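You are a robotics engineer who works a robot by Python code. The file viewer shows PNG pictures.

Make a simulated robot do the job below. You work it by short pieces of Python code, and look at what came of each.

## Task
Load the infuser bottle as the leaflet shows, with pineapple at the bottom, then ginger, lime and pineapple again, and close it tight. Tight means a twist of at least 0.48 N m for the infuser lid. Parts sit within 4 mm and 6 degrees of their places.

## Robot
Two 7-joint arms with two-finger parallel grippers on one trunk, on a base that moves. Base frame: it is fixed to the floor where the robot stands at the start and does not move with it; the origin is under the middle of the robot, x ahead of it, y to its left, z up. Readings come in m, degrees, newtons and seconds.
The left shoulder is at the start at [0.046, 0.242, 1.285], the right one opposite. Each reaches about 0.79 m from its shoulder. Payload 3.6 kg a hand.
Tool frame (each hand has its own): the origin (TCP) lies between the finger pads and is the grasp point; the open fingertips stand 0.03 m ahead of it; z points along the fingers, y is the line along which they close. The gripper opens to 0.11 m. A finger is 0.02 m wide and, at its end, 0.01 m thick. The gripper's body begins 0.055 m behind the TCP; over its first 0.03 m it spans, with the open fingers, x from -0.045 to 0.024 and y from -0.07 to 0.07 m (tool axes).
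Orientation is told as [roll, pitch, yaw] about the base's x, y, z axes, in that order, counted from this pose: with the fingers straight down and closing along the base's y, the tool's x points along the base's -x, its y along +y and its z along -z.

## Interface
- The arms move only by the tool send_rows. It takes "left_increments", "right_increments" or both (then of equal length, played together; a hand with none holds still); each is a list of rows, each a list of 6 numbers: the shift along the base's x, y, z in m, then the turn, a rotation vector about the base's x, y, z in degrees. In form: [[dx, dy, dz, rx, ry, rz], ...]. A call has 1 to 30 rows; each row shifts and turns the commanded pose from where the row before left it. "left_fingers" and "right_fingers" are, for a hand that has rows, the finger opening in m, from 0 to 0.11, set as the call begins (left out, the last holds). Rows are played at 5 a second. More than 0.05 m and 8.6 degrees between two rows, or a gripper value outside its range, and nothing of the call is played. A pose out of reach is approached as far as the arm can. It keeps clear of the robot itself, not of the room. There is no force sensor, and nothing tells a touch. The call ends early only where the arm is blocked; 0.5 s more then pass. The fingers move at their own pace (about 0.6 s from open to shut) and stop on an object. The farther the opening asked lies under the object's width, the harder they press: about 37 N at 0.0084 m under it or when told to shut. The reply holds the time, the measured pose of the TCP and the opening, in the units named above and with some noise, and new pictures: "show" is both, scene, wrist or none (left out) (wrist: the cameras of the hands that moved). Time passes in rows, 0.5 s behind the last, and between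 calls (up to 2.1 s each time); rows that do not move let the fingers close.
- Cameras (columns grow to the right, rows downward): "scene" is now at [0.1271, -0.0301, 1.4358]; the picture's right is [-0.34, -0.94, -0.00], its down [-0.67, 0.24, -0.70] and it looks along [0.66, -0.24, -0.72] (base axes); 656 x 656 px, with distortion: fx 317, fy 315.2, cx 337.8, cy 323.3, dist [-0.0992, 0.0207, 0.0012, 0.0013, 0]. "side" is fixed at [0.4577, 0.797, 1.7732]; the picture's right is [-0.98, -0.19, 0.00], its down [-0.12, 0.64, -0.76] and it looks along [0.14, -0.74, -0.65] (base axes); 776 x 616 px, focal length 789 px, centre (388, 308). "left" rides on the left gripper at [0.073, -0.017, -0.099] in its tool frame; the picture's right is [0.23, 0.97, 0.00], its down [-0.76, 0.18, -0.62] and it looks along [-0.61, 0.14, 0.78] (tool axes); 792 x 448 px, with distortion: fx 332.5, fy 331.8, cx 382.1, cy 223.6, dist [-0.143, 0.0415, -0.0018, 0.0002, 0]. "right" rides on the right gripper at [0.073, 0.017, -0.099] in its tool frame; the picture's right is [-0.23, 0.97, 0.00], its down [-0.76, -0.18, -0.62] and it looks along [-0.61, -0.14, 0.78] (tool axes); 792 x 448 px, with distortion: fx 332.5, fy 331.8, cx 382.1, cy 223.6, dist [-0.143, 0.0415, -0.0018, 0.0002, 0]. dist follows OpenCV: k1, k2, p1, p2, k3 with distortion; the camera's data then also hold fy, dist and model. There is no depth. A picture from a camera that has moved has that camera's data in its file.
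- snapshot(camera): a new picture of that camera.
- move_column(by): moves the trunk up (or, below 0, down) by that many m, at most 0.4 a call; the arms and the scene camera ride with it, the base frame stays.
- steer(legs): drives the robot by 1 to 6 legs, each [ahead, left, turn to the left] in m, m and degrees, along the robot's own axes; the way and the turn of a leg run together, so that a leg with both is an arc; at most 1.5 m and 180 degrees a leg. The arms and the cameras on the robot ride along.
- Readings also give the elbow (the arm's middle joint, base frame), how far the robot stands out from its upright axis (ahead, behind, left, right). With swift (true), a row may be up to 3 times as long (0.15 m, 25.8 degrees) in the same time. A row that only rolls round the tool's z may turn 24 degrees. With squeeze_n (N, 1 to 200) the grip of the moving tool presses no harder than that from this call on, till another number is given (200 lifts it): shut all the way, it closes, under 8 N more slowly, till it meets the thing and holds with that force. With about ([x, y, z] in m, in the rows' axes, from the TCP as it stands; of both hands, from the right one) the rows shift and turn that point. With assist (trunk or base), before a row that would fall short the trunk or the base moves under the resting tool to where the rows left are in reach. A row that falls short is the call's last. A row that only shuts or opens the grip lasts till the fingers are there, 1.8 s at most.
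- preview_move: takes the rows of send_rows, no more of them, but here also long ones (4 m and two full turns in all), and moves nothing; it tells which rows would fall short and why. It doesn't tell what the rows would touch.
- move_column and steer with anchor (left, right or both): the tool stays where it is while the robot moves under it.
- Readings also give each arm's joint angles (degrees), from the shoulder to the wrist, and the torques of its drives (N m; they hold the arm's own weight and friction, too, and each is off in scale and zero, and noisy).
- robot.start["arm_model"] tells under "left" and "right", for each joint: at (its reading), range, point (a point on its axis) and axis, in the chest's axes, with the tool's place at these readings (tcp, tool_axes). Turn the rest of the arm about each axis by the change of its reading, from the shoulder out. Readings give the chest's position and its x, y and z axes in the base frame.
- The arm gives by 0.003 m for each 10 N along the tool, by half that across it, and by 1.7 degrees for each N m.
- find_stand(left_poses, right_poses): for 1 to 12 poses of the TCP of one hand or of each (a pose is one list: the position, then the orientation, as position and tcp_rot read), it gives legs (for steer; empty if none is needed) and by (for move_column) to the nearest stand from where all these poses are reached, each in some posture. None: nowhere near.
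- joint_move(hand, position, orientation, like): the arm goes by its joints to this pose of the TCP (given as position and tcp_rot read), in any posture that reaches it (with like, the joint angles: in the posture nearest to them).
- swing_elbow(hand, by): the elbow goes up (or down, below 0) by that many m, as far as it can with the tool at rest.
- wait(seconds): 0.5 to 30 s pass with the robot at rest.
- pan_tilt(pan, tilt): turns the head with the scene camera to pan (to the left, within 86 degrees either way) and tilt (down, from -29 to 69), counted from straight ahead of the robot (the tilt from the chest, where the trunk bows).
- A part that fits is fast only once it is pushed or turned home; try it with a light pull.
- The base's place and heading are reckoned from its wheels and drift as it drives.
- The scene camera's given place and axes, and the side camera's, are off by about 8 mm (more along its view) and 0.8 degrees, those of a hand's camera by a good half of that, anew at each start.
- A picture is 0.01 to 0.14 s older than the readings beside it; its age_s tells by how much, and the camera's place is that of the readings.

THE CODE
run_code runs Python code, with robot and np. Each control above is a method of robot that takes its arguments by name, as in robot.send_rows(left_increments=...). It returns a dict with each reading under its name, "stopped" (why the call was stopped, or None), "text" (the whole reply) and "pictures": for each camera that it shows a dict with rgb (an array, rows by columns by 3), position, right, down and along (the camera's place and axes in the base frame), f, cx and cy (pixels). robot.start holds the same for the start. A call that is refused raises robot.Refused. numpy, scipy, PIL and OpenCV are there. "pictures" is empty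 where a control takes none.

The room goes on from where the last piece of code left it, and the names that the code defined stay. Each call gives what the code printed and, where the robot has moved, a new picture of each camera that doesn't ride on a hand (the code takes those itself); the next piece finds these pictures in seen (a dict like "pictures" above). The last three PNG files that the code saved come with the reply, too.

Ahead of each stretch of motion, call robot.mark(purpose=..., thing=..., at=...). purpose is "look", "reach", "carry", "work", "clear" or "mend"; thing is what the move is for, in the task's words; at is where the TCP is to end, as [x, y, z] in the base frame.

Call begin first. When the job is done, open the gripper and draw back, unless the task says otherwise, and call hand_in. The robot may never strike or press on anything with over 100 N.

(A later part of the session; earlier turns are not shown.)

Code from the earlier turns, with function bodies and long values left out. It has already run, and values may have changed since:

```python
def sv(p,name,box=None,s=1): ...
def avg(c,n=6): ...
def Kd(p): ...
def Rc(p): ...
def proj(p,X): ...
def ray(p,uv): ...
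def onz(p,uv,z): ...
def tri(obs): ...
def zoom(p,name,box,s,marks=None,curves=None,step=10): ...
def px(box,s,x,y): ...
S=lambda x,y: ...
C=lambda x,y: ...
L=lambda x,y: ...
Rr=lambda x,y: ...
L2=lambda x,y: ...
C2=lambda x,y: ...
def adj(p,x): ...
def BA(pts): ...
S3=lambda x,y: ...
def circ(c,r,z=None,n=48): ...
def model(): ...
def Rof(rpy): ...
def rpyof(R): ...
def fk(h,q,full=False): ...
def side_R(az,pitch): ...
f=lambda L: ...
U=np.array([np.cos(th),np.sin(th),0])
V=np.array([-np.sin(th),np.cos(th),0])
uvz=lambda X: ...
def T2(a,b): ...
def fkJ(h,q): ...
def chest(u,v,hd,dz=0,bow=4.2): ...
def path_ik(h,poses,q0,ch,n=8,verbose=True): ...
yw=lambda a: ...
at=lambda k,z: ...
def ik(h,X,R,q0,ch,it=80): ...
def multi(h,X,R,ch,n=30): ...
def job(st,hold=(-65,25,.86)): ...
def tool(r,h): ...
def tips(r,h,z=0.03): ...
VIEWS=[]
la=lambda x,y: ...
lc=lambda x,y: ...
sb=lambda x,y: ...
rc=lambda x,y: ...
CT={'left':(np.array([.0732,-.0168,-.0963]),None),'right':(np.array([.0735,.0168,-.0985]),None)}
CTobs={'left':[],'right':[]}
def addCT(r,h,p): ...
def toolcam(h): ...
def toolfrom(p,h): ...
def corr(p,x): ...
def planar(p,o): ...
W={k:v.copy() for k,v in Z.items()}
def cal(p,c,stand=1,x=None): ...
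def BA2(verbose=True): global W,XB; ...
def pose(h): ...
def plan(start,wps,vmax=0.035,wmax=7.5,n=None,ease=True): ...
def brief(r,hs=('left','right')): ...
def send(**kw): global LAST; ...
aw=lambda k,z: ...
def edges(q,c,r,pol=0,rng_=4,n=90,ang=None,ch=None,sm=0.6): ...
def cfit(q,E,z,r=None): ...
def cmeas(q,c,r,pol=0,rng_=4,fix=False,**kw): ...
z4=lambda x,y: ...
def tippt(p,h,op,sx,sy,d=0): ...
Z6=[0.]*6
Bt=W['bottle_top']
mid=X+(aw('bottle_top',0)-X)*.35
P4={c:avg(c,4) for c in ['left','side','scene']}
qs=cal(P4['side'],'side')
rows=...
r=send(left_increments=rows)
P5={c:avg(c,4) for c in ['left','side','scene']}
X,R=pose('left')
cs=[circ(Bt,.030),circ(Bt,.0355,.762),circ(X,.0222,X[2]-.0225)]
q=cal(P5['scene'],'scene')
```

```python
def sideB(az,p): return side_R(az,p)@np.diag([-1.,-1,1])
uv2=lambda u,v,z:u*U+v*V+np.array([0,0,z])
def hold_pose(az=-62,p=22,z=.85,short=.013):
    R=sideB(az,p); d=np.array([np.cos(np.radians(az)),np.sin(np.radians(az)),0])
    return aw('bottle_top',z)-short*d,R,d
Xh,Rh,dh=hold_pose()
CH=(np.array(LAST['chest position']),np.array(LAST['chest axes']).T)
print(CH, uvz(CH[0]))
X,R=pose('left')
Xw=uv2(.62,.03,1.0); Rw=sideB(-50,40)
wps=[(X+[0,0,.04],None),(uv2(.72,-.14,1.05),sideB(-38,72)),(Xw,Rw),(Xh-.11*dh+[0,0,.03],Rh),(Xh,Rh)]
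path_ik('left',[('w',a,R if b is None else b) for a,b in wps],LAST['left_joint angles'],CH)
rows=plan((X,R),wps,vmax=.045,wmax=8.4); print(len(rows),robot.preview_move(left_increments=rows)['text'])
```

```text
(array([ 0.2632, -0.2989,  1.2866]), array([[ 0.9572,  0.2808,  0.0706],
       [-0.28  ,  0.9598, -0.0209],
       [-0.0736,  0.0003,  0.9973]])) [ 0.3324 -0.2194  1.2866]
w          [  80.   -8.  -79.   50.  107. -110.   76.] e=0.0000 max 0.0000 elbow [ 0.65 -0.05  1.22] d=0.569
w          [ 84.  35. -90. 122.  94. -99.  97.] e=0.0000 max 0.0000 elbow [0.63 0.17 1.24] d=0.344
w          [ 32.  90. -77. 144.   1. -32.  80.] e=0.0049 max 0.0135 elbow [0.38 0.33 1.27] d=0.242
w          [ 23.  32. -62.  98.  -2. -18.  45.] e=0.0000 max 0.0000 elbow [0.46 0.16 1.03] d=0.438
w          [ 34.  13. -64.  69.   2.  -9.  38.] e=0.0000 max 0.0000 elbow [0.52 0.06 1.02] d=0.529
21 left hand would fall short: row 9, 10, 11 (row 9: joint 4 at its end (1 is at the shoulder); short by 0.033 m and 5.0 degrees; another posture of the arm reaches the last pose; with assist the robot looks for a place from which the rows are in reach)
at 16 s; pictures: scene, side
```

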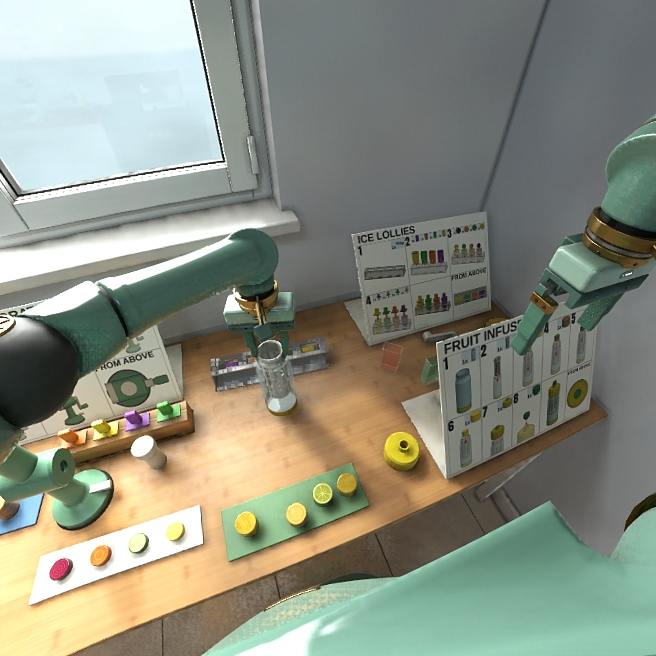

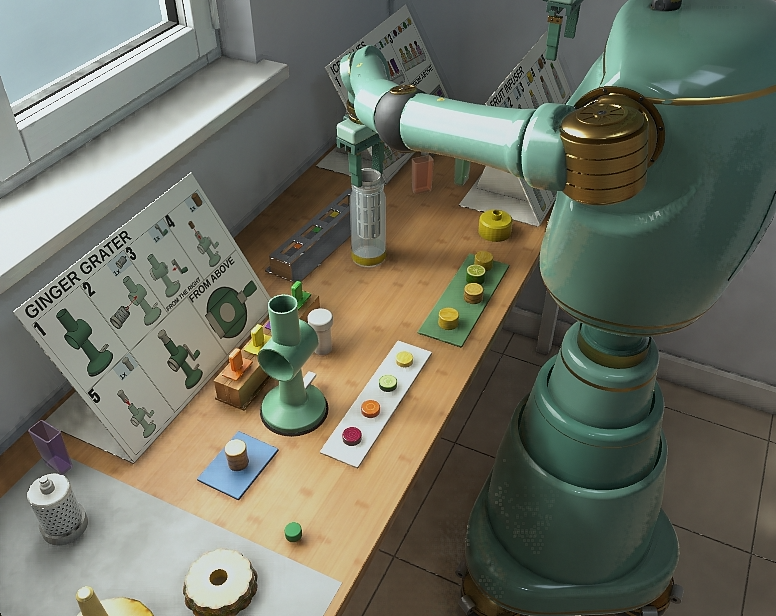

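```python
Xw=uv2(.59,.12,.92); Rw=yw(-40)
for az in (-62,-72):
    Xh,Rh,dh=hold_pose(az)
    wps=[(X+[0,0,.04],None),(uv2(.73,-.12,1.01),yw(-35)),(Xw,Rw),(uv2(.68,-.05,.90),sideB((az-40)/2,55)),(Xh-.10*dh+[0,0,.02],Rh),(Xh,Rh)]
    path_ik('left',[('w',a,R if b is None else b) for a,b in wps],LAST['left_joint angles'],CH)
    rows=plan((X,R),wps,vmax=.045,wmax=8.4); print(len(rows),robot.preview_move(left_increments=rows)['text'])
```

```text
w          [  80.   -8.  -79.   50.  107. -110.   76.] e=0.0000 max 0.0000 elbow [ 0.65 -0.05  1.22] d=0.569
w          [  83.   31.  -92.  106.  111. -102.   89.] e=0.0000 max 0.0000 elbow [0.64 0.15 1.23] d=0.409
w          [ 39.  80. -71. 130.  83. -83.  54.] e=0.0000 max 0.0000 elbow [0.42 0.32 1.22] d=0.308
w          [ 22.  54. -57. 125.  42. -65.  50.] e=0.0000 max 0.0000 elbow [0.44 0.26 1.1 ] d=0.329
w          [ 19.  28. -56.  94.  13. -16.  25.] e=0.0000 max 0.0000 elbow [0.45 0.14 1.01] d=0.452
w          [ 32.  12. -61.  69.  13.  -9.  24.] e=0.0000 max 0.0000 elbow [0.52 0.06 1.02] d=0.529
25 every row is in reach
w          [  80.   -8.  -79.   50.  107. -110.   76.] e=0.0000 max 0.0000 elbow [ 0.65 -0.05  1.22] d=0.569
w          [  83.   31.  -92.  106.  111. -102.   89.] e=0.0000 max 0.0000 elbow [0.64 0.15 1.23] d=0.409
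w          [ 39.  80. -71. 130.  83. -83.  54.] e=0.0000 max 0.0000 elbow [0.42 0.32 1.22] d=0.308
w          [ 23.  55. -57. 124.  46. -62.  42.] e=0.0000 max 0.0000 elbow [0.44 0.26 1.1 ] d=0.333
w          [ 36.  34. -74.  88.  49.  -3.  -5.] e=0.0000 max 0.0000 elbow [0.51 0.17 1.06] d=0.472
w          [ 48.  16. -86.  64.  45.   5.   3.] e=0.0000 max 0.0000 elbow [0.57 0.08 1.06] d=0.540
26 every row is in reach
at 16 s; pictures: scene, side
```

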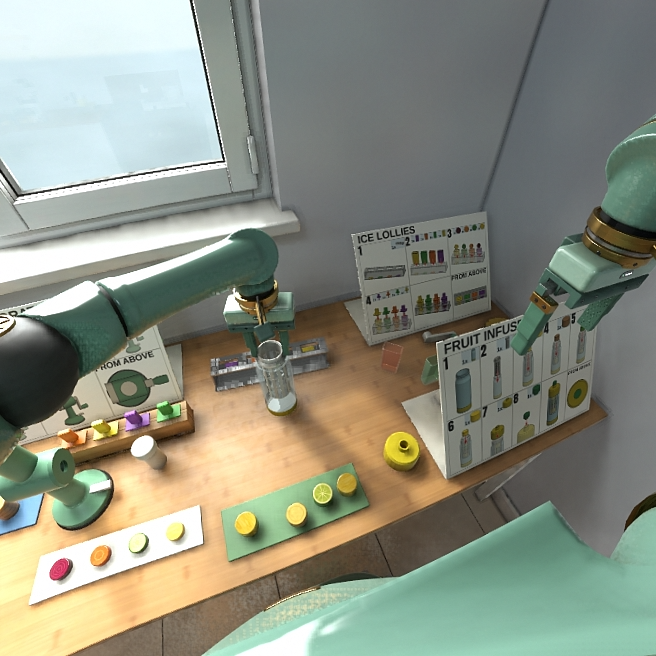

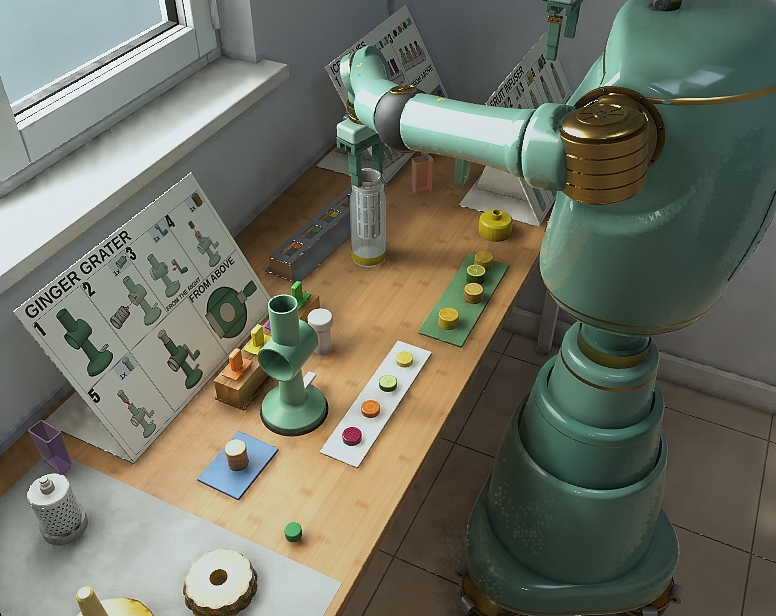

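```python
r=send(left_increments=[[0,0,-.0012,0,0,0]])
robot.mark(purpose='clear',thing='infuser basket',at=[float(v) for v in Xw])
r=send(left_increments=[Z6],left_fingers=0.075)
P6={c:avg(c,4) for c in ['left']}
X,R=pose('left')
rows=plan((X,R),[(X+[0,0,.04],None),(uv2(.73,-.12,1.015),yw(-35)),(Xw,Rw)],vmax=.042)
r=send(left_increments=rows)
P7={c:avg(c,6) for c in ['left','side','scene']}
q=cal(P6['left'],'left'); m6=cmeas(q,[.7295,-.487,.957],.022,1,4,ang=(80,230))
for c,rr in [('side',.0212),('scene',.0215)]: cmeas(cal(P7[c],c),m6[0],rr,1,1.5)
cs=[circ(Bt,.030),circ(Bt,.0355,.762),circ(m6[0],.022)]
zoom(q,'a.png',(300,40,480,250),5,curves=[proj(q,c) for c in cs])
q=cal(P7['side'],'side'); zoom(q,'b.png',(335,155,405,275),9,curves=[proj(q,c) for c in cs])
sv(P7['left'],'c.png',None,1.5)
```

```text
t 16.7 stopped None chest [0.2632, -0.2989, 1.2866]
left pos [ 0.7307 -0.4879  0.9799] rpy [ -0.16  -0.1  -32.12] read [0.7304, -0.488, 0.9792] [-0.2, 0.1, -32.0] open 0.0478 
   q [83.3, -8.4, -95.8, 46.3, 113.8, -95.1, 68.5] tq [15.7, -0.71, 2.46, -0.51, -0.07, 0.16, 0.11] elbow [ 0.653 -0.06   1.224]
t 17.3 stopped None chest [0.2632, -0.2989, 1.2866]
left pos [ 0.7314 -0.4877  0.9798] rpy [ -0.18   0.02 -32.12] read [0.731, -0.4881, 0.9785] [-0.2, 0.1, -32.0] open 0.0748 
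   q [83.2, -8.6, -95.8, 45.9, 113.8, -95.1, 68.3] tq [16.04, -0.03, 2.61, -0.19, -0.05, 0.09, 0.14] elbow [ 0.656 -0.058  1.223]
t 20.8 stopped None chest [0.2631, -0.2987, 1.2866]
left pos [ 0.6002 -0.0391  0.9197] rpy [ -0.06  -0.17 -39.96] read [0.6009, -0.0374, 0.918] [-0.1, -0.1, -40.0] open 0.0748 
   q [71.2, 80.2, -105.5, 130.0, 81.6, -76.0, 54.9] tq [5.15, 5.31, 2.33, 1.51, -0.14, 0.13, 0.13] elbow [0.435 0.324 1.245]
  c [ 0.7309 -0.4867  0.957 ] r 0.0225 res 0.09 mm n 87 uv [388.25 195.27]
  c [ 0.7308 -0.4875  0.957 ] r 0.0208 res 0.31 mm n 90 uv [366.67 175.69]
  c [ 0.7298 -0.4871  0.957 ] r 0.0214 res 0.32 mm n 90 uv [269.28 350.41]
at 21 s; pictures: scene, side, a.png, b.png, c.png
```

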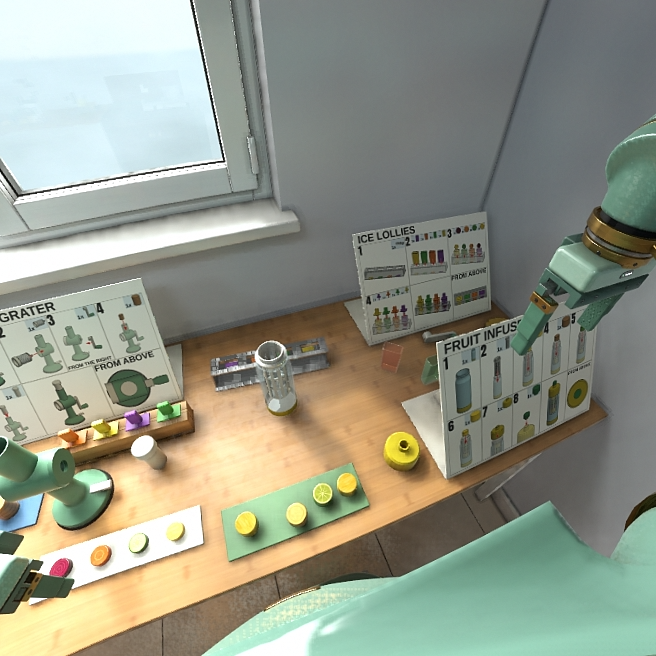

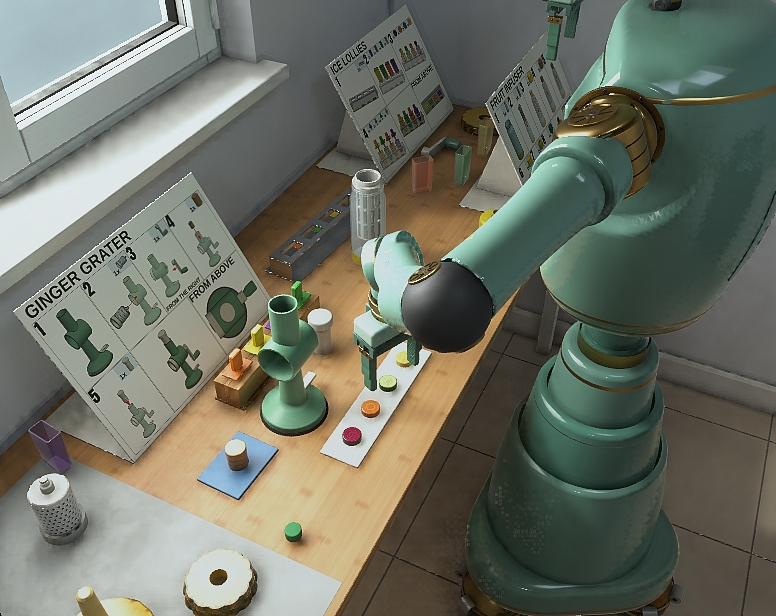

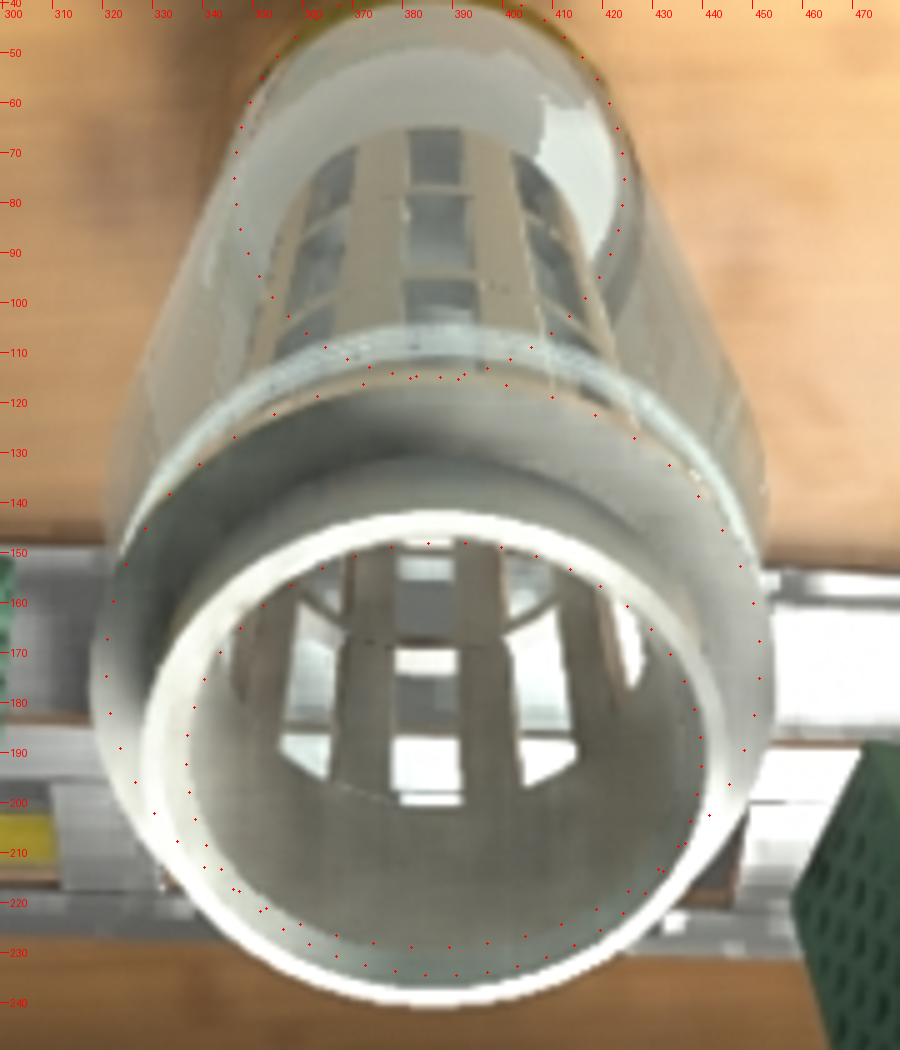

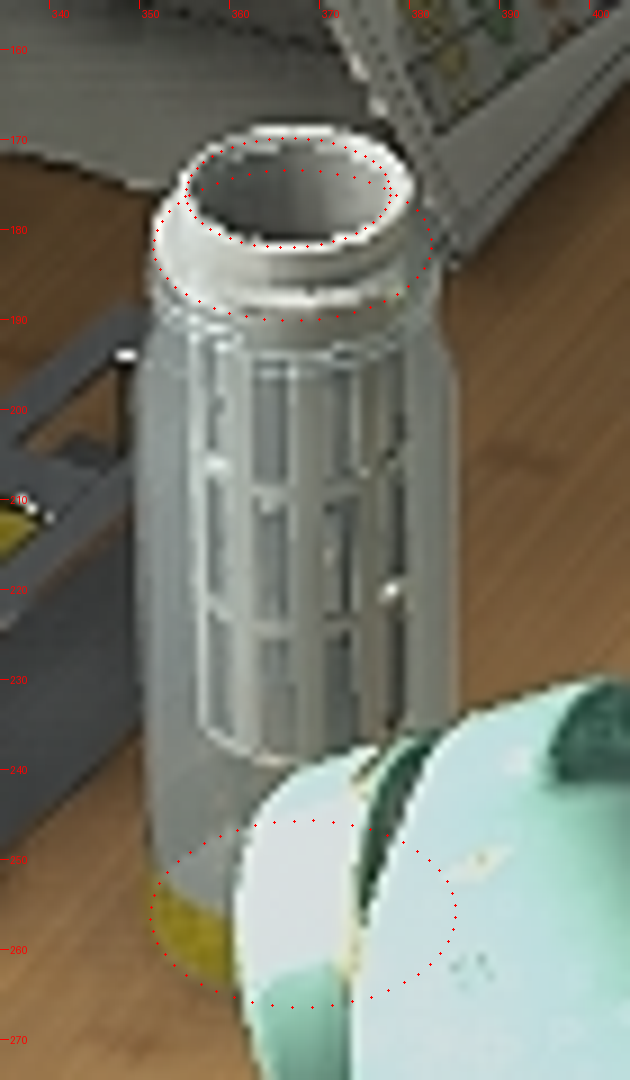

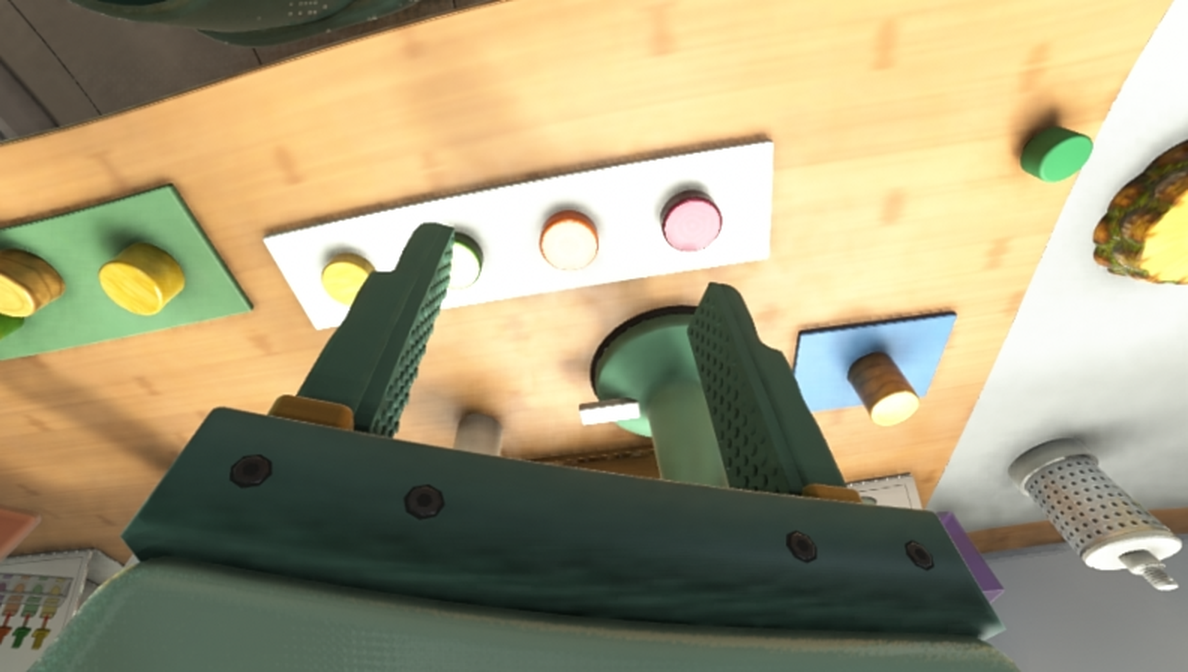

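```python
W['mouth']=np.array([.7305,-.4872,.9565])
X,R=pose('right'); print(X,uvz(X))
for y in (-75,-105):
    wps=[(aw('pine2',1.05),yw(y/2-8)),(aw('pine2',.86),yw(y)),(aw('pine2',.805),None),(aw('pine2',.9),None),(aw('mouth',1.01),None),(aw('mouth',.98),None),(aw('pine1',.95),None),(aw('pine1',.805),None)]
    rows=plan((X,R),wps,vmax=.06,wmax=12); print(len(rows),robot.preview_move(right_increments=rows)['text'])
qr=LAST['right_joint angles']
for z in (1.05,.88):
    s=multi('right',aw('pine2',z),yw(-75),CH,20); print()
```

```text
[ 0.3918 -0.74    1.1668] [ 0.5721 -0.6114  1.1668]
25 right hand would fall short: row 7, 8, 9, 10, 11, 12, 13, 14, 15, 16, 17, 18, 19, 20, 21, 22, 23, 24, 25 (row 7: joint 1, 2 at its end (1 is at the shoulder); short by 0.055 m and 12.0 degrees; another posture of the arm reaches the last pose; with assist the robot looks for a place from which the rows are in reach)
26 right hand would fall short: row 7, 8, 9, 10, 11, 12, 13, 14, 15, 16, 17, 18, 19, 20, 21, 22, 23, 24, 25, 26 (row 7: joint 1, 2 at its end (1 is at the shoulder); short by 0.029 m and 9.0 degrees; the last pose is in reach with the trunk moved by -0.1 m; with assist the robot looks for a place from which the rows are in reach)
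[ 128.   22. -135.  135.  109.  -55.  172.] elbow [ 0.6  -0.56  1.43]
[ 102.   36. -108.  135. -122.   91.  -50.] elbow [ 0.61 -0.63  1.31]

[  -6.  -18.  -12.  119.   37. -145.  118.] elbow [ 0.33 -0.36  0.99]
[  13.   20.  -42.  119.  145.  144. -128.] elbow [ 0.41 -0.55  0.99]
[  78.   32. -118.  119. -144.   79.  -46.] elbow [ 0.61 -0.61  1.2 ]
[ 102.   12. -147.  120.   74.  -46. -172.] elbow [ 0.66 -0.51  1.3 ]
[  34.   34.  -67.  119.   82. -121.  172.] elbow [ 0.49 -0.61  1.05]
at 21 s; pictures: scene, side
```

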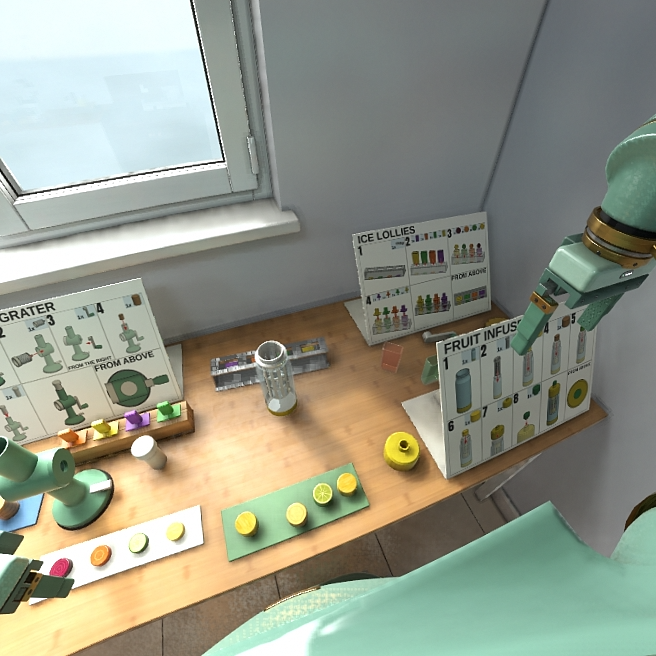

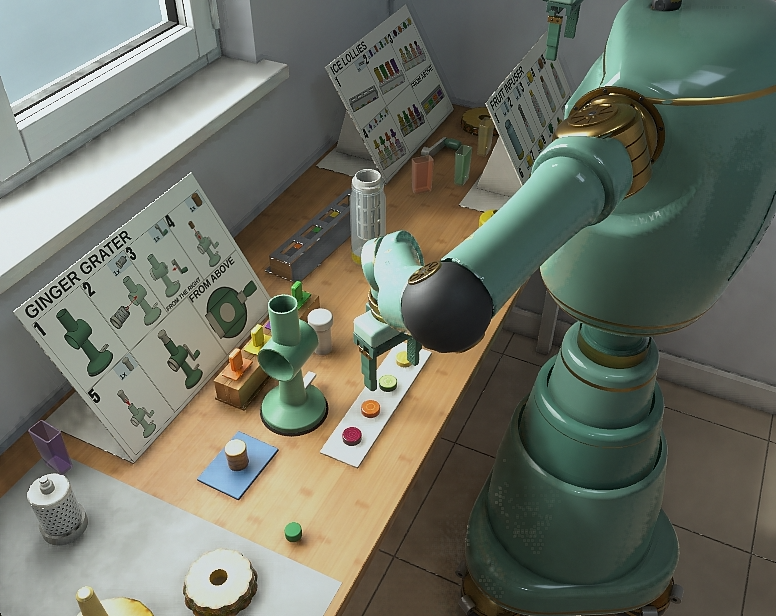

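```python
def wpos(h,q):
    x,r,J,P=fkJ(h,q); return CH[1]@x+CH[0],CH[1]@r,(CH[1]@P.T).T+CH[0]
for z in (1.05,.92):
    qt,e,P=ik('right',aw('pine2',z),yw(-75),[95,34,-112,130,-130,86,-50],CH); print(z,qt.round(),e)
    for s in np.linspace(0,1,11):
        x,Rr_,P=wpos('right',np.array(qr)*(1-s)+qt*s); print(round(s,1),'tip',uvz(x+Rr_[:,2]*.03).round(3),'z',uvz(Rr_[:,2]).round(2),'wrist',uvz(P[5]).round(2),'elbow',uvz(P[3]).round(2))
```

```text
1.05 [ 102.   36. -108.  135. -122.   91.  -50.] 1.8433125814877955e-16
0.0 tip [ 0.572 -0.611  1.137] z [-0.  0. -1.] wrist [ 0.57 -0.61  1.36] elbow [ 0.32 -0.73  1.45]
0.1 tip [ 0.574 -0.599  1.114] z [ 0.02  0.12 -0.99] wrist [ 0.57 -0.63  1.33] elbow [ 0.32 -0.75  1.4 ]
0.2 tip [ 0.58  -0.575  1.091] z [ 0.03  0.23 -0.97] wrist [ 0.57 -0.63  1.31] elbow [ 0.33 -0.77  1.35]
0.3 tip [ 0.588 -0.542  1.072] z [ 0.02  0.32 -0.95] wrist [ 0.58 -0.61  1.28] elbow [ 0.35 -0.77  1.31]
0.4 tip [ 0.597 -0.502  1.059] z [-0.01  0.38 -0.93] wrist [ 0.6  -0.59  1.26] elbow [ 0.38 -0.77  1.28]
0.5 tip [ 0.602 -0.46   1.049] z [-0.05  0.41 -0.91] wrist [ 0.61 -0.55  1.25] elbow [ 0.42 -0.76  1.25]
0.6 tip [ 0.604 -0.42   1.043] z [-0.08  0.4  -0.91] wrist [ 0.62 -0.51  1.24] elbow [ 0.46 -0.75  1.24]
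0.7 tip [ 0.603 -0.386  1.039] z [-0.11  0.35 -0.93] wrist [ 0.63 -0.46  1.24] elbow [ 0.51 -0.73  1.24]
0.8 tip [ 0.6   -0.362  1.033] z [-0.11  0.26 -0.96] wrist [ 0.62 -0.42  1.24] elbow [ 0.55 -0.7   1.25]
0.9 tip [ 0.599 -0.349  1.026] z [-0.07  0.14 -0.99] wrist [ 0.62 -0.38  1.24] elbow [ 0.58 -0.67  1.28]
1.0 tip [ 0.604 -0.349  1.02 ] z [-0. -0. -1.] wrist [ 0.6  -0.35  1.24] elbow [ 0.61 -0.63  1.31]
0.92 [  84.   33. -117.  125. -140.   82.  -46.] 3.4180298999491575e-16
0.0 tip [ 0.572 -0.611  1.137] z [-0.  0. -1.] wrist [ 0.57 -0.61  1.36] elbow [ 0.32 -0.73  1.45]
0.1 tip [ 0.576 -0.608  1.103] z [ 0.01  0.1  -0.99] wrist [ 0.57 -0.63  1.32] elbow [ 0.32 -0.75  1.4 ]
0.2 tip [ 0.582 -0.592  1.067] z [ 0.01  0.19 -0.98] wrist [ 0.58 -0.63  1.28] elbow [ 0.33 -0.77  1.35]
0.3 tip [ 0.59  -0.564  1.032] z [-0.01  0.27 -0.96] wrist [ 0.59 -0.62  1.24] elbow [ 0.35 -0.77  1.3 ]
0.4 tip [ 0.597 -0.526  1.001] z [-0.04  0.32 -0.95] wrist [ 0.6  -0.6   1.21] elbow [ 0.38 -0.77  1.26]
0.5 tip [ 0.602 -0.484  0.975] z [-0.07  0.34 -0.94] wrist [ 0.62 -0.56  1.18] elbow [ 0.42 -0.76  1.23]
0.6 tip [ 0.603 -0.441  0.954] z [-0.11  0.33 -0.94] wrist [ 0.63 -0.51  1.16] elbow [ 0.46 -0.74  1.21]
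0.7 tip [ 0.601 -0.403  0.935] z [-0.13  0.28 -0.95] wrist [ 0.63 -0.46  1.14] elbow [ 0.5  -0.72  1.2 ]
0.8 tip [ 0.599 -0.373  0.919] z [-0.12  0.21 -0.97] wrist [ 0.63 -0.42  1.13] elbow [ 0.54 -0.69  1.2 ]
0.9 tip [ 0.598 -0.355  0.903] z [-0.08  0.11 -0.99] wrist [ 0.62 -0.38  1.12] elbow [ 0.58 -0.65  1.21]
1.0 tip [ 0.604 -0.349  0.89 ] z [-0. -0. -1.] wrist [ 0.6  -0.35  1.11] elbow [ 0.61 -0.61  1.22]
at 21 s; pictures: none, as the robot has not moved
```

```python
robot.mark(purpose='reach',thing='pineapple',at=[float(v) for v in aw('pine2',.807)])
qt,e,P=ik('right',aw('pine2',.98),yw(-78),[95,34,-112,130,-130,86,-50],CH)
r=robot.joint_move(hand='right',position=[float(v) for v in aw('pine2',.98)],orientation=[0,0,-78],like=[float(v) for v in qt]); LAST=r; brief(r,['right'])
P8={'right':avg('right',4)}; addCT(r,'right',P8['right'])
if r['stopped'] is None and np.linalg.norm(pose('right')[0]-aw('pine2',.98))<.01:
    r=send(right_increments=plan(pose('right'),[(aw('pine2',.85),yw(-78))],vmax=.04),right_fingers=0.054)
    P9={'right':avg('right',4)}; addCT(r,'right',P9['right'])
    for PP,nm in [(P8,'a.png'),(P9,'b.png')]:
        q=cal(PP['right'],'right'); zoom(q,nm,(100,0,700,300),3 if nm=='b.png' else 3,curves=[proj(q,circ(W[k],.018,n=30)) for k in ['pine1','pine2','lime','ginger']],marks=proj(q,[W[k] for k in ['bd_fl','bd_fr','bd_nl','bd_nr','spout','leaf_bl','leafcorner']]),step=20)
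```

```text
t 23.8 stopped None chest [0.2641, -0.2983, 1.2862]
right pos [ 0.492  -0.4952  0.98  ] rpy [  0.16   0.1  -77.69] read [0.492, -0.4938, 0.9805] [0.2, 0.1, -77.7] open 0.1099 
   q [92.3, 34.9, -113.5, 131.2, -133.3, 86.3, -44.3] tq [10.19, 1.23, 5.38, 2.06, -0.11, -0.21, -0.03] elbow [ 0.612 -0.625  1.265]
t 25.6 stopped None chest [0.2641, -0.2982, 1.2862]
right pos [ 0.4901 -0.4962  0.8495] rpy [ -0.15  -0.17 -78.08] read [0.491, -0.4949, 0.8503] [-0.1, -0.2, -78.1] open 0.0541 
   q [76.0, 30.2, -120.4, 115.4, -145.5, 75.5, -41.5] tq [11.07, 1.67, 5.18, 3.97, -0.12, -0.1, 0.07] elbow [ 0.606 -0.6    1.183]
at 26 s; pictures: scene, side, a.png, b.png
```

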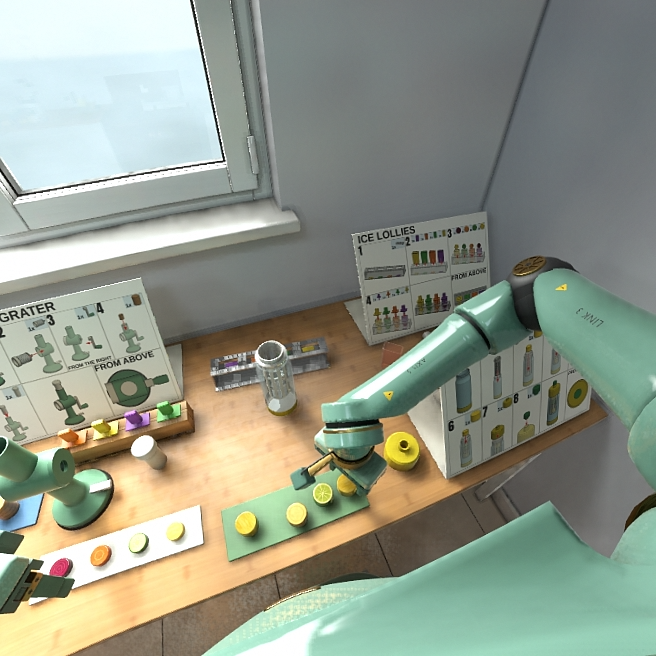

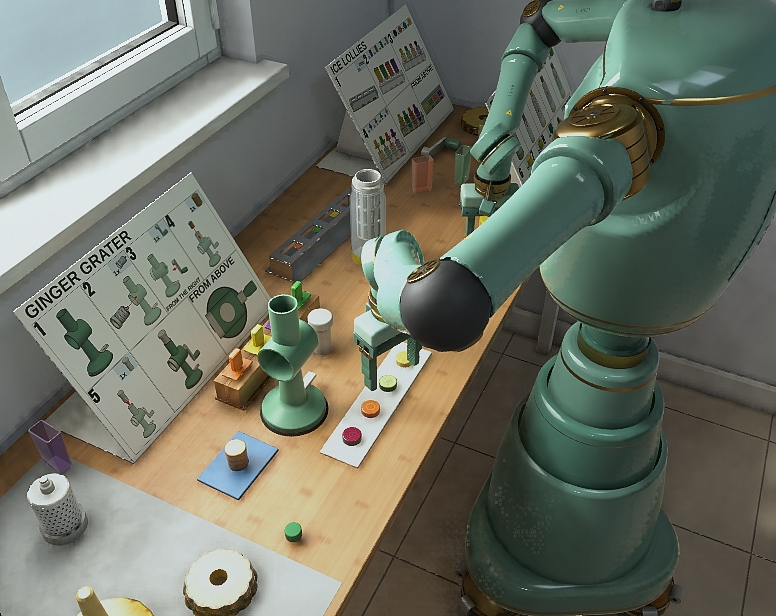

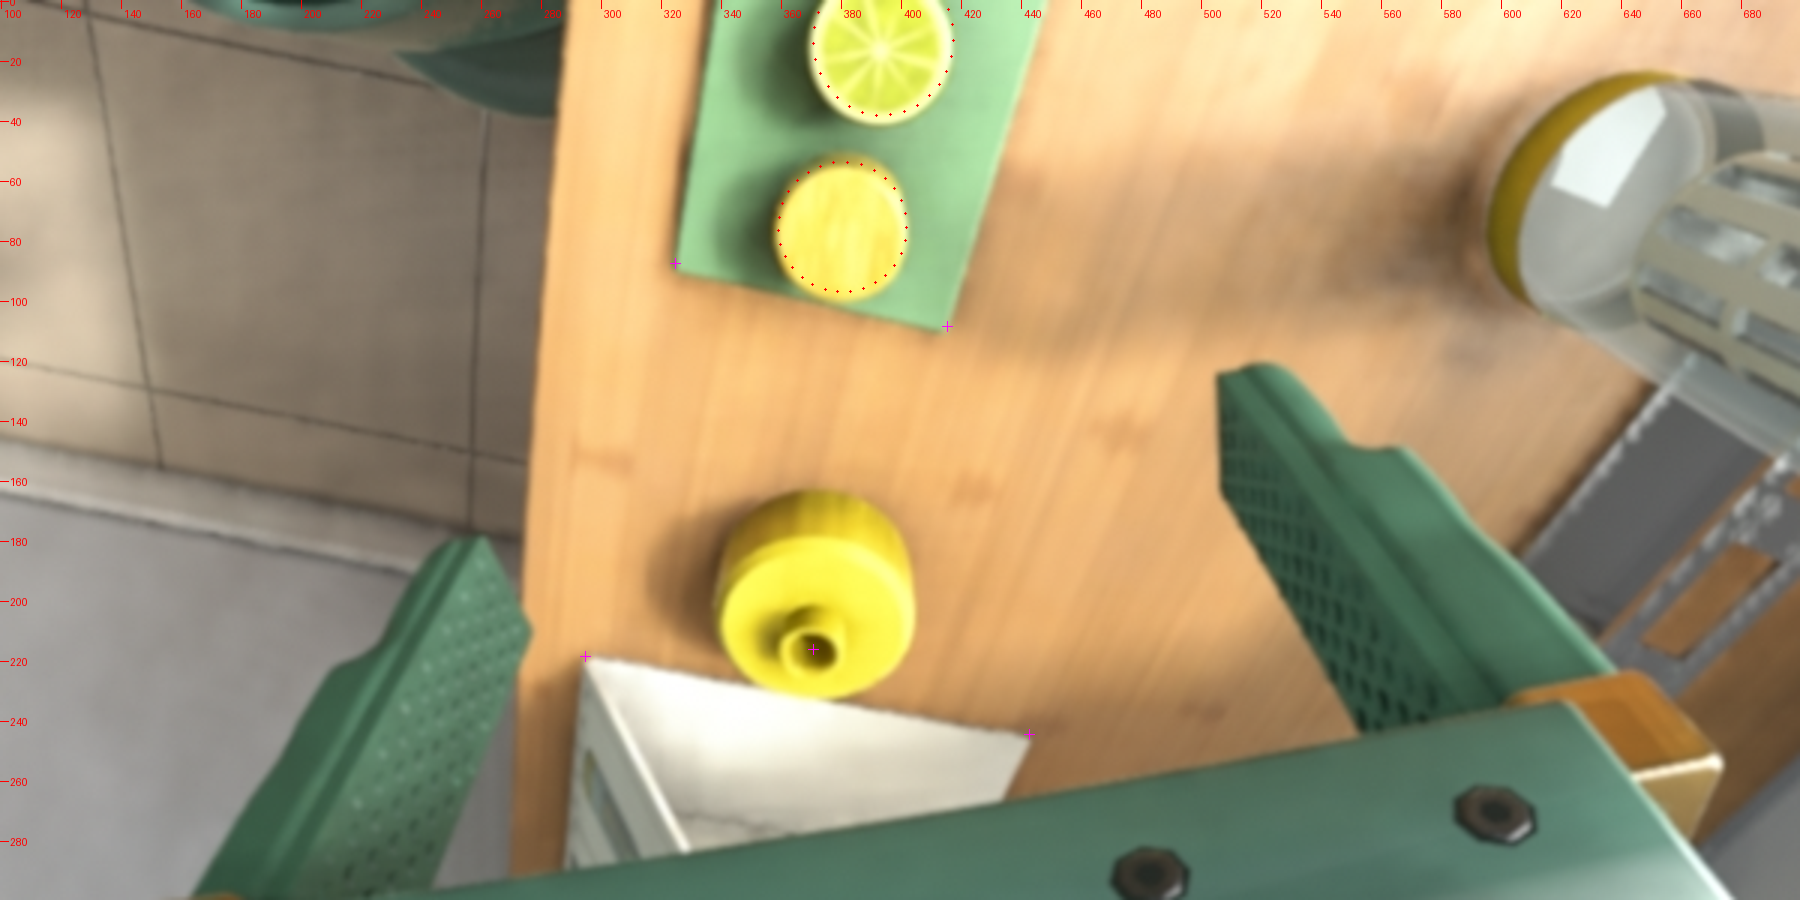

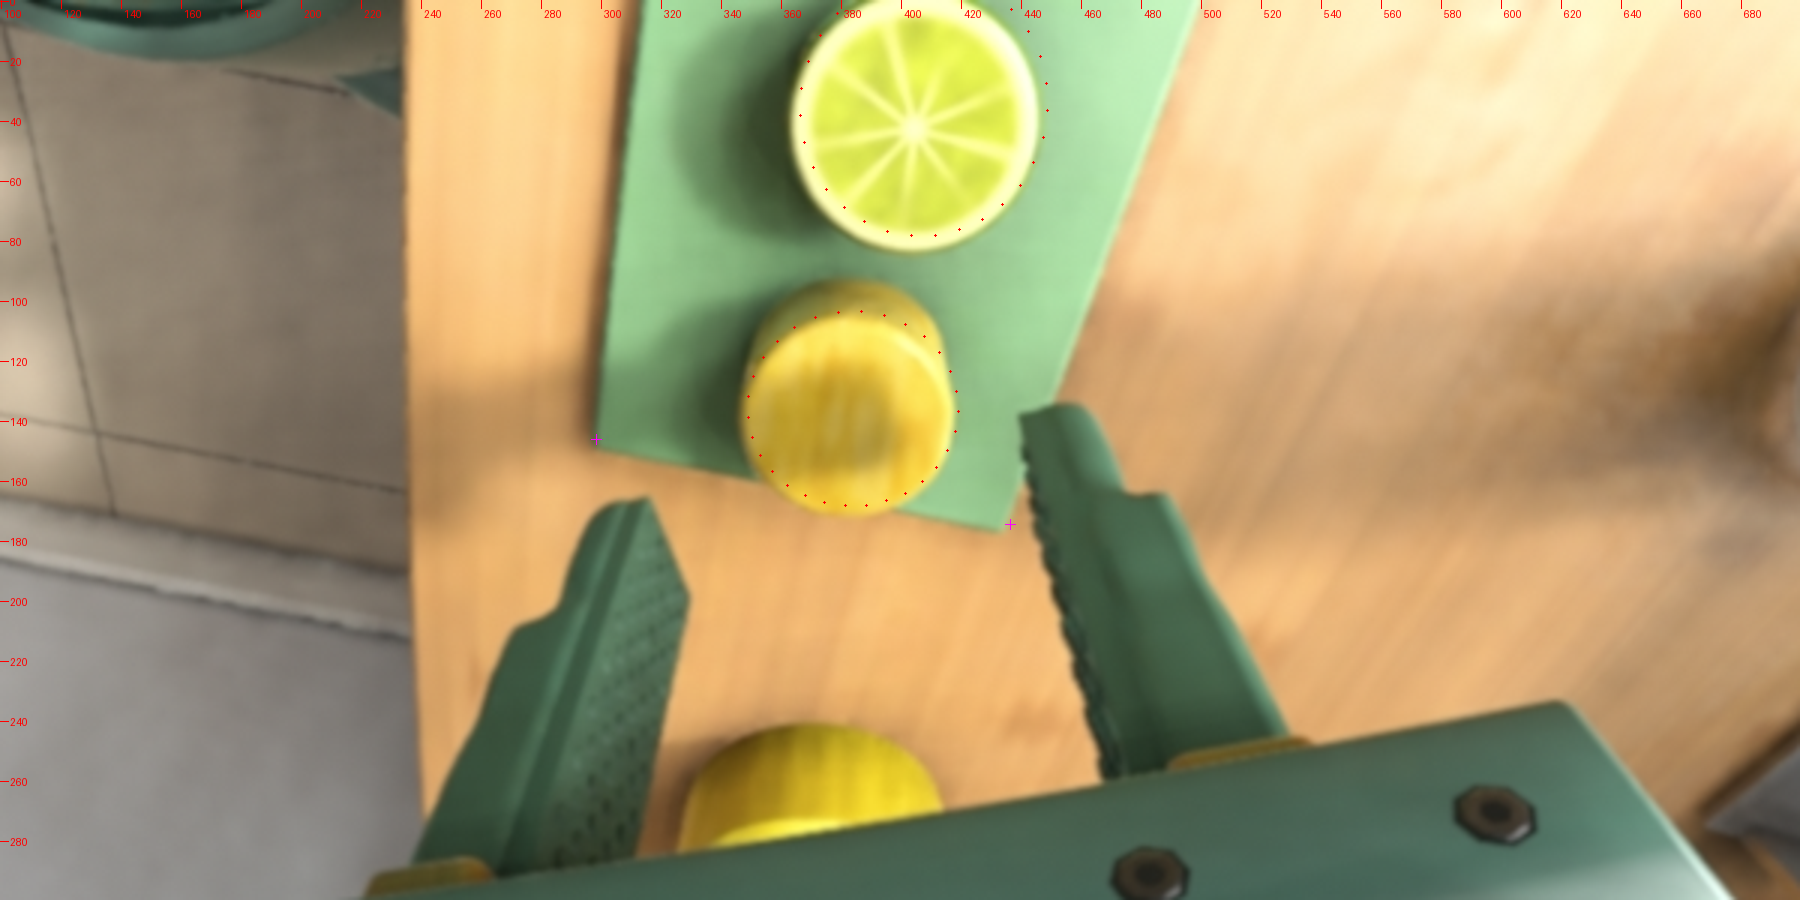

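```python
a3=lambda x,y:px((100,0),3,x,y)
q8=cal(P8['right'],'right'); q9=cal(P9['right'],'right')
o8={k:cmeas(q8,W[k]+[0,-.001,0],.0183,-1,3,ch=[.5,.5,0])[2] for k in ['pine2','lime']}
o9={k:cmeas(q9,W[k]+[-.0008,-.0015,0],.0183,-1,4,ch=[.5,.5,0])[2] for k in ['pine2','lime']}
o8.update(bd_nr=a3(675,270),bd_fr=a3(944,334),spout=a3(813,653),leafcorner=a3(1031,738))
o9.update(bd_nr=a3(596,449),bd_fr=a3(1003,533))
VIEWS+= [dict(cam='right',pic=P8['right'],stand=1,obs=o8,sig=.7),dict(cam='right',pic=P9['right'],stand=1,obs=o9,sig=1.)]
l15=lambda x,y:px((0,0),1.5,x,y)
VIEWS.append(dict(cam='left',pic=P7['left'],stand=1,sig=.7,obs=dict(bd_nl=l15(171,185),bd_fl=l15(251,308),wb_nr=l15(264,238),wb_fr=l15(316,330),wb_nl=l15(773,142),carrot=l15(569,244),blue_nl=l15(955,314),cap=l15(1061,159))))
BA2()
q9=cal(P9['right'],'right'); m=cmeas(q9,W['pine2'],.0183,-1,4,ch=[.5,.5,0]); print(pose('right')[0],CT['right'][0],[a for a,b in CTobs['right']])
```

```text
c [ 0.4912 -0.4966  0.7898] r 0.0187 res 0.16 mm n 85 uv [380.36  78.2 ]
  c [ 0.5024 -0.4487  0.79  ] r 0.0184 res 0.06 mm n 61 uv [393.14  16.03]
  c [ 0.4906 -0.4961  0.7898] r 0.0183 res 0.23 mm n 87 uv [382.56 140.19]
  c [ 0.5017 -0.449   0.79  ] r 0.0180 res 0.03 mm n 75 uv [404.59  42.18]
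scene [0.0105 0.0063 0.0089] [ 0.0459  0.2973 -0.187 ]
side [ 0.0043  0.0072 -0.0072] [-0.4699  0.2988 -0.1417]
left [-0.0016 -0.0039 -0.0025] [ 0.2362 -0.0697 -0.3509]
right [ 0.0023  0.0013 -0.0029] [-0.4501 -0.54    0.3453]
odo [ 0.0023 -0.0043] -0.09678816555973581 tip [-0.0003  0.001   0.0004] cost 49.27247262125896 273
pine1 [ 0.5393 -0.3062  0.7902] sd [0.4 0.4 1. ] [('sc', 0.0, 0.2), ('si', -0.1, 0.1), ('le', -0.1, -0.0), ('ri', -0.1, 0.1), ('le', 0.2, -0.2), ('sc', -0.1, -0.4)]
ginger [ 0.5004 -0.3885  0.7903] sd [0.5 0.5 1. ] [('sc', 0.0, 0.1), ('si', -0.1, 0.1), ('le', -0.0, -0.0), ('ri', 0.0, -0.2), ('sc', -0.1, -0.2)]
lime [ 0.5021 -0.4472  0.7904] sd [0.3 0.4 1. ] [('sc', -0.0, -0.0), ('si', 0.1, 0.0), ('le', 0.1, -0.1), ('ri', 0.1, 0.0), ('le', -0.1, -0.4), ('sc', -0.0, -0.4), ('ri', -0.1, 0.4), ('ri', -0.1, -0.2), ('ri', 0.2, -0.4)]
pine2 [ 0.4906 -0.495   0.7902] sd [0.4 0.4 1. ] [('sc', 0.1, 0.0), ('si', 0.0, 0.0), ('ri', 0.1, 0.2), ('sc', -0.1, 0.0), ('ri', 0.0, 0.3), ('ri', -0.4, -0.5), ('ri', -0.4, 0.4)]
basket_top [ 0.644  -0.3305  0.8978] sd [0.5 0.3 1.1] [('sc', -0.0, -0.1), ('si', 0.2, 0.2), ('le', 0.0, 0.4), ('sc', 0.1, 0.1), ('le', -0.0, -0.0)]
bottle_top [ 0.7298 -0.4875  0.9441] sd [1.  0.6 1.3] [('sc', -0.0, -0.3), ('si', -0.2, -0.2), ('le', 0.0, -0.3)]
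spout [ 0.4769 -0.6275  0.8117] sd [0.5 0.5 1.2] [('sc', 0.6, 0.1), ('si', -0.0, 0.1), ('ri', 0.6, 0.1), ('sc', 0.2, -0.2), ('ri', -0.0, 0.0), ('ri', -0.3, -0.3)]
bd_nl [ 0.5075 -0.2514  0.7646] sd [0.5 0.5 1. ] [('sc', -0.3, 0.4), ('si', -0.1, 0.2), ('le', -0.7, 0.3), ('ri', 0.2, -0.2), ('sc', -0.0, 0.1), ('le', -0.4, 0.5)]
bd_fl [ 0.5924 -0.2741  0.7648] sd [0.4 0.4 1. ] [('sc', -0.3, -0.2), ('si', 0.1, -0.1), ('ri', -0.3, -0.5), ('le', 0.3, -0.3), ('sc', -0.0, -0.2), ('le', -0.1, -0.0), ('le', 1.5, 1.0)]
bd_nr [ 0.4379 -0.5105  0.7648] sd [0.5 0.5 1. ] [('sc', 0.2, 0.5), ('si', -0.3, -0.2), ('ri', -0.0, 0.2), ('sc', 0.1, 0.1), ('ri', 0.2, -0.2), ('ri', -0.2, -0.2)]
leafcorner [ 0.5656 -0.7142  0.7625] sd [0.9 1.8 2.3] [('sc', -0.1, -0.0), ('si', -0.0, 0.0), ('le', -0.3, 0.5), ('sc', -0.1, 0.6), ('ri', -0.8, -0.5)]
cap [0.7031 0.1888 0.7794] sd [0.8 0.7 1.3] [('sc', -0.3, -0.1), ('si', 0.1, 0.2), ('le', -0.4, -0.2), ('ri', 0.4, 0.3), ('le', -0.2, 0.2)]
wb_nr [ 0.5588 -0.2258  0.7643] sd [0.4 0.5 1. ] [('sc', 0.2, 0.0), ('si', 0.3, -0.3), ('ri', 0.0, 0.2), ('le', 0.2, 0.3), ('sc', 0.2, 0.1), ('le', 0.1, -0.1)]
wb_fr [ 0.6249 -0.2445  0.7648] sd [0.4 0.4 1.1] [('sc', 0.1, -0.1), ('si', -0.4, -0.2), ('ri', -0.3, -0.6), ('le', 0.3, -0.1), ('sc', 0.3, 0.0), ('le', -0.1, 0.1), ('le', 1.2, -0.9)]
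blue_nl [0.8031 0.1429 0.7637] sd [0.9 0.7 1.3] [('sc', -0.3, 0.3), ('si', -0.1, -0.2), ('le', -0.2, -0.2), ('le', 0.1, 0.2), ('le', -0.1, -0.3)]
wb_nl [0.6375 0.0517 0.7644] sd [0.6 0.6 1.1] [('si', 0.0, 0.1), ('le', -0.1, 0.6), ('le', 0.1, 0.3), ('le', -0.9, -0.6)]
carrot [ 0.6395 -0.0643  0.7774] sd [0.5 0.5 1.1] [('si', 0.0, -0.1), ('le', 0.2, 0.1), ('le', 1.1, 0.6), ('le', -0.5, -0.5), ('le', 0.1, 0.3)]
leaf_bl [ 0.382  -0.6633  0.7666] sd [0.8 1.9 2.4] [('si', 0.3, 0.1), ('sc', -0.1, -0.2)]
leaf_tl [ 0.5263 -0.7038  1.0244] sd [0.8 0.4 1.2] [('si', -0.0, -0.0), ('ri', -0.0, -0.0)]
bd_fr [ 0.523  -0.533   0.7649] sd [0.4 0.5 1.1] [('le', -0.5, -0.1), ('sc', -0.2, 0.0), ('ri', -0.3, -0.1), ('ri', 0.5, -1.0), ('ri', 0.4, -0.5)]
left [[1.0, 0.3], [0.5, -2.0], [0.1, -0.0], [-0.5, 0.1]]
right [[-0.5, 0.2], [0.3, 0.8], [0.3, -0.1], [0.2, 0.3]]
  c [ 0.4908 -0.4948  0.7902] r 0.0185 res 0.24 mm n 87 uv [382.58 140.22]
[ 0.4904 -0.4959  0.8497] [ 0.0727  0.0164 -0.0981] [array([ 0.0733,  0.0161, -0.0986]), array([ 0.0736,  0.0175, -0.0983]), array([ 0.0721,  0.0165, -0.0979]), array([ 0.0718,  0.0157, -0.0975])]
at 26 s; pictures: none, as the robot has not moved
```

```python
YS=-78
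def grab(k,c):
    r=send(right_increments=plan(pose('right'),[(np.array([c[0],c[1],.809]),yw(YS))],n=4))
    r=send(right_increments=[Z6],right_fingers=0.0,squeeze_n=12)
    return r
def inhand():
    p=avg('right',3); q=cal(p,'right'); X,R=toolfrom(p,'right')
    m=cmeas(q,X+[0,0,-.0188],.0183,0,4,ang=(60,150),n=40,fix=True)
    return p,q,X,R,m
r=grab('pine2',m[0])
p,q,X,R,mh=inhand(); print(mh[0]-X)
zoom(q,'a.png',(290,90,480,260),6,curves=[proj(q,circ(X+[0,0,-.0188],.0183)),proj(q,circ(X+[0,0,-.044],.0183))])
```

```text
t 26.8 stopped None chest [0.2641, -0.2982, 1.2862]
right pos [ 0.4913 -0.4929  0.8093] rpy [ -0.1   -0.11 -78.  ] read [0.4908, -0.4933, 0.8089] [-0.1, -0.2, -78.1] open 0.0541 
   q [70.9, 28.1, -121.0, 108.2, -147.2, 71.3, -41.7] tq [10.04, 1.37, 4.74, 3.82, -0.15, -0.25, -0.02] elbow [ 0.602 -0.59   1.156]
t 28.6 stopped None chest [0.264, -0.2984, 1.2862]
right pos [ 0.4928 -0.4938  0.8099] rpy [  0.07  -0.02 -78.02] read [0.4909, -0.4931, 0.8088] [0.0, 0.1, -78.2] open 0.0353 
   q [70.8, 28.2, -120.9, 108.2, -147.2, 71.1, -41.7] tq [10.57, 0.69, 4.7, 3.44, -0.02, -0.18, -0.03] elbow [ 0.6   -0.591  1.157]
  c [ 0.4944 -0.4928  0.7911] r 0.0183 res 0.17 mm n 37 uv [384.61 181.81]
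[ 0.0016  0.001  -0.0188]
at 29 s; pictures: scene, side, a.png
```

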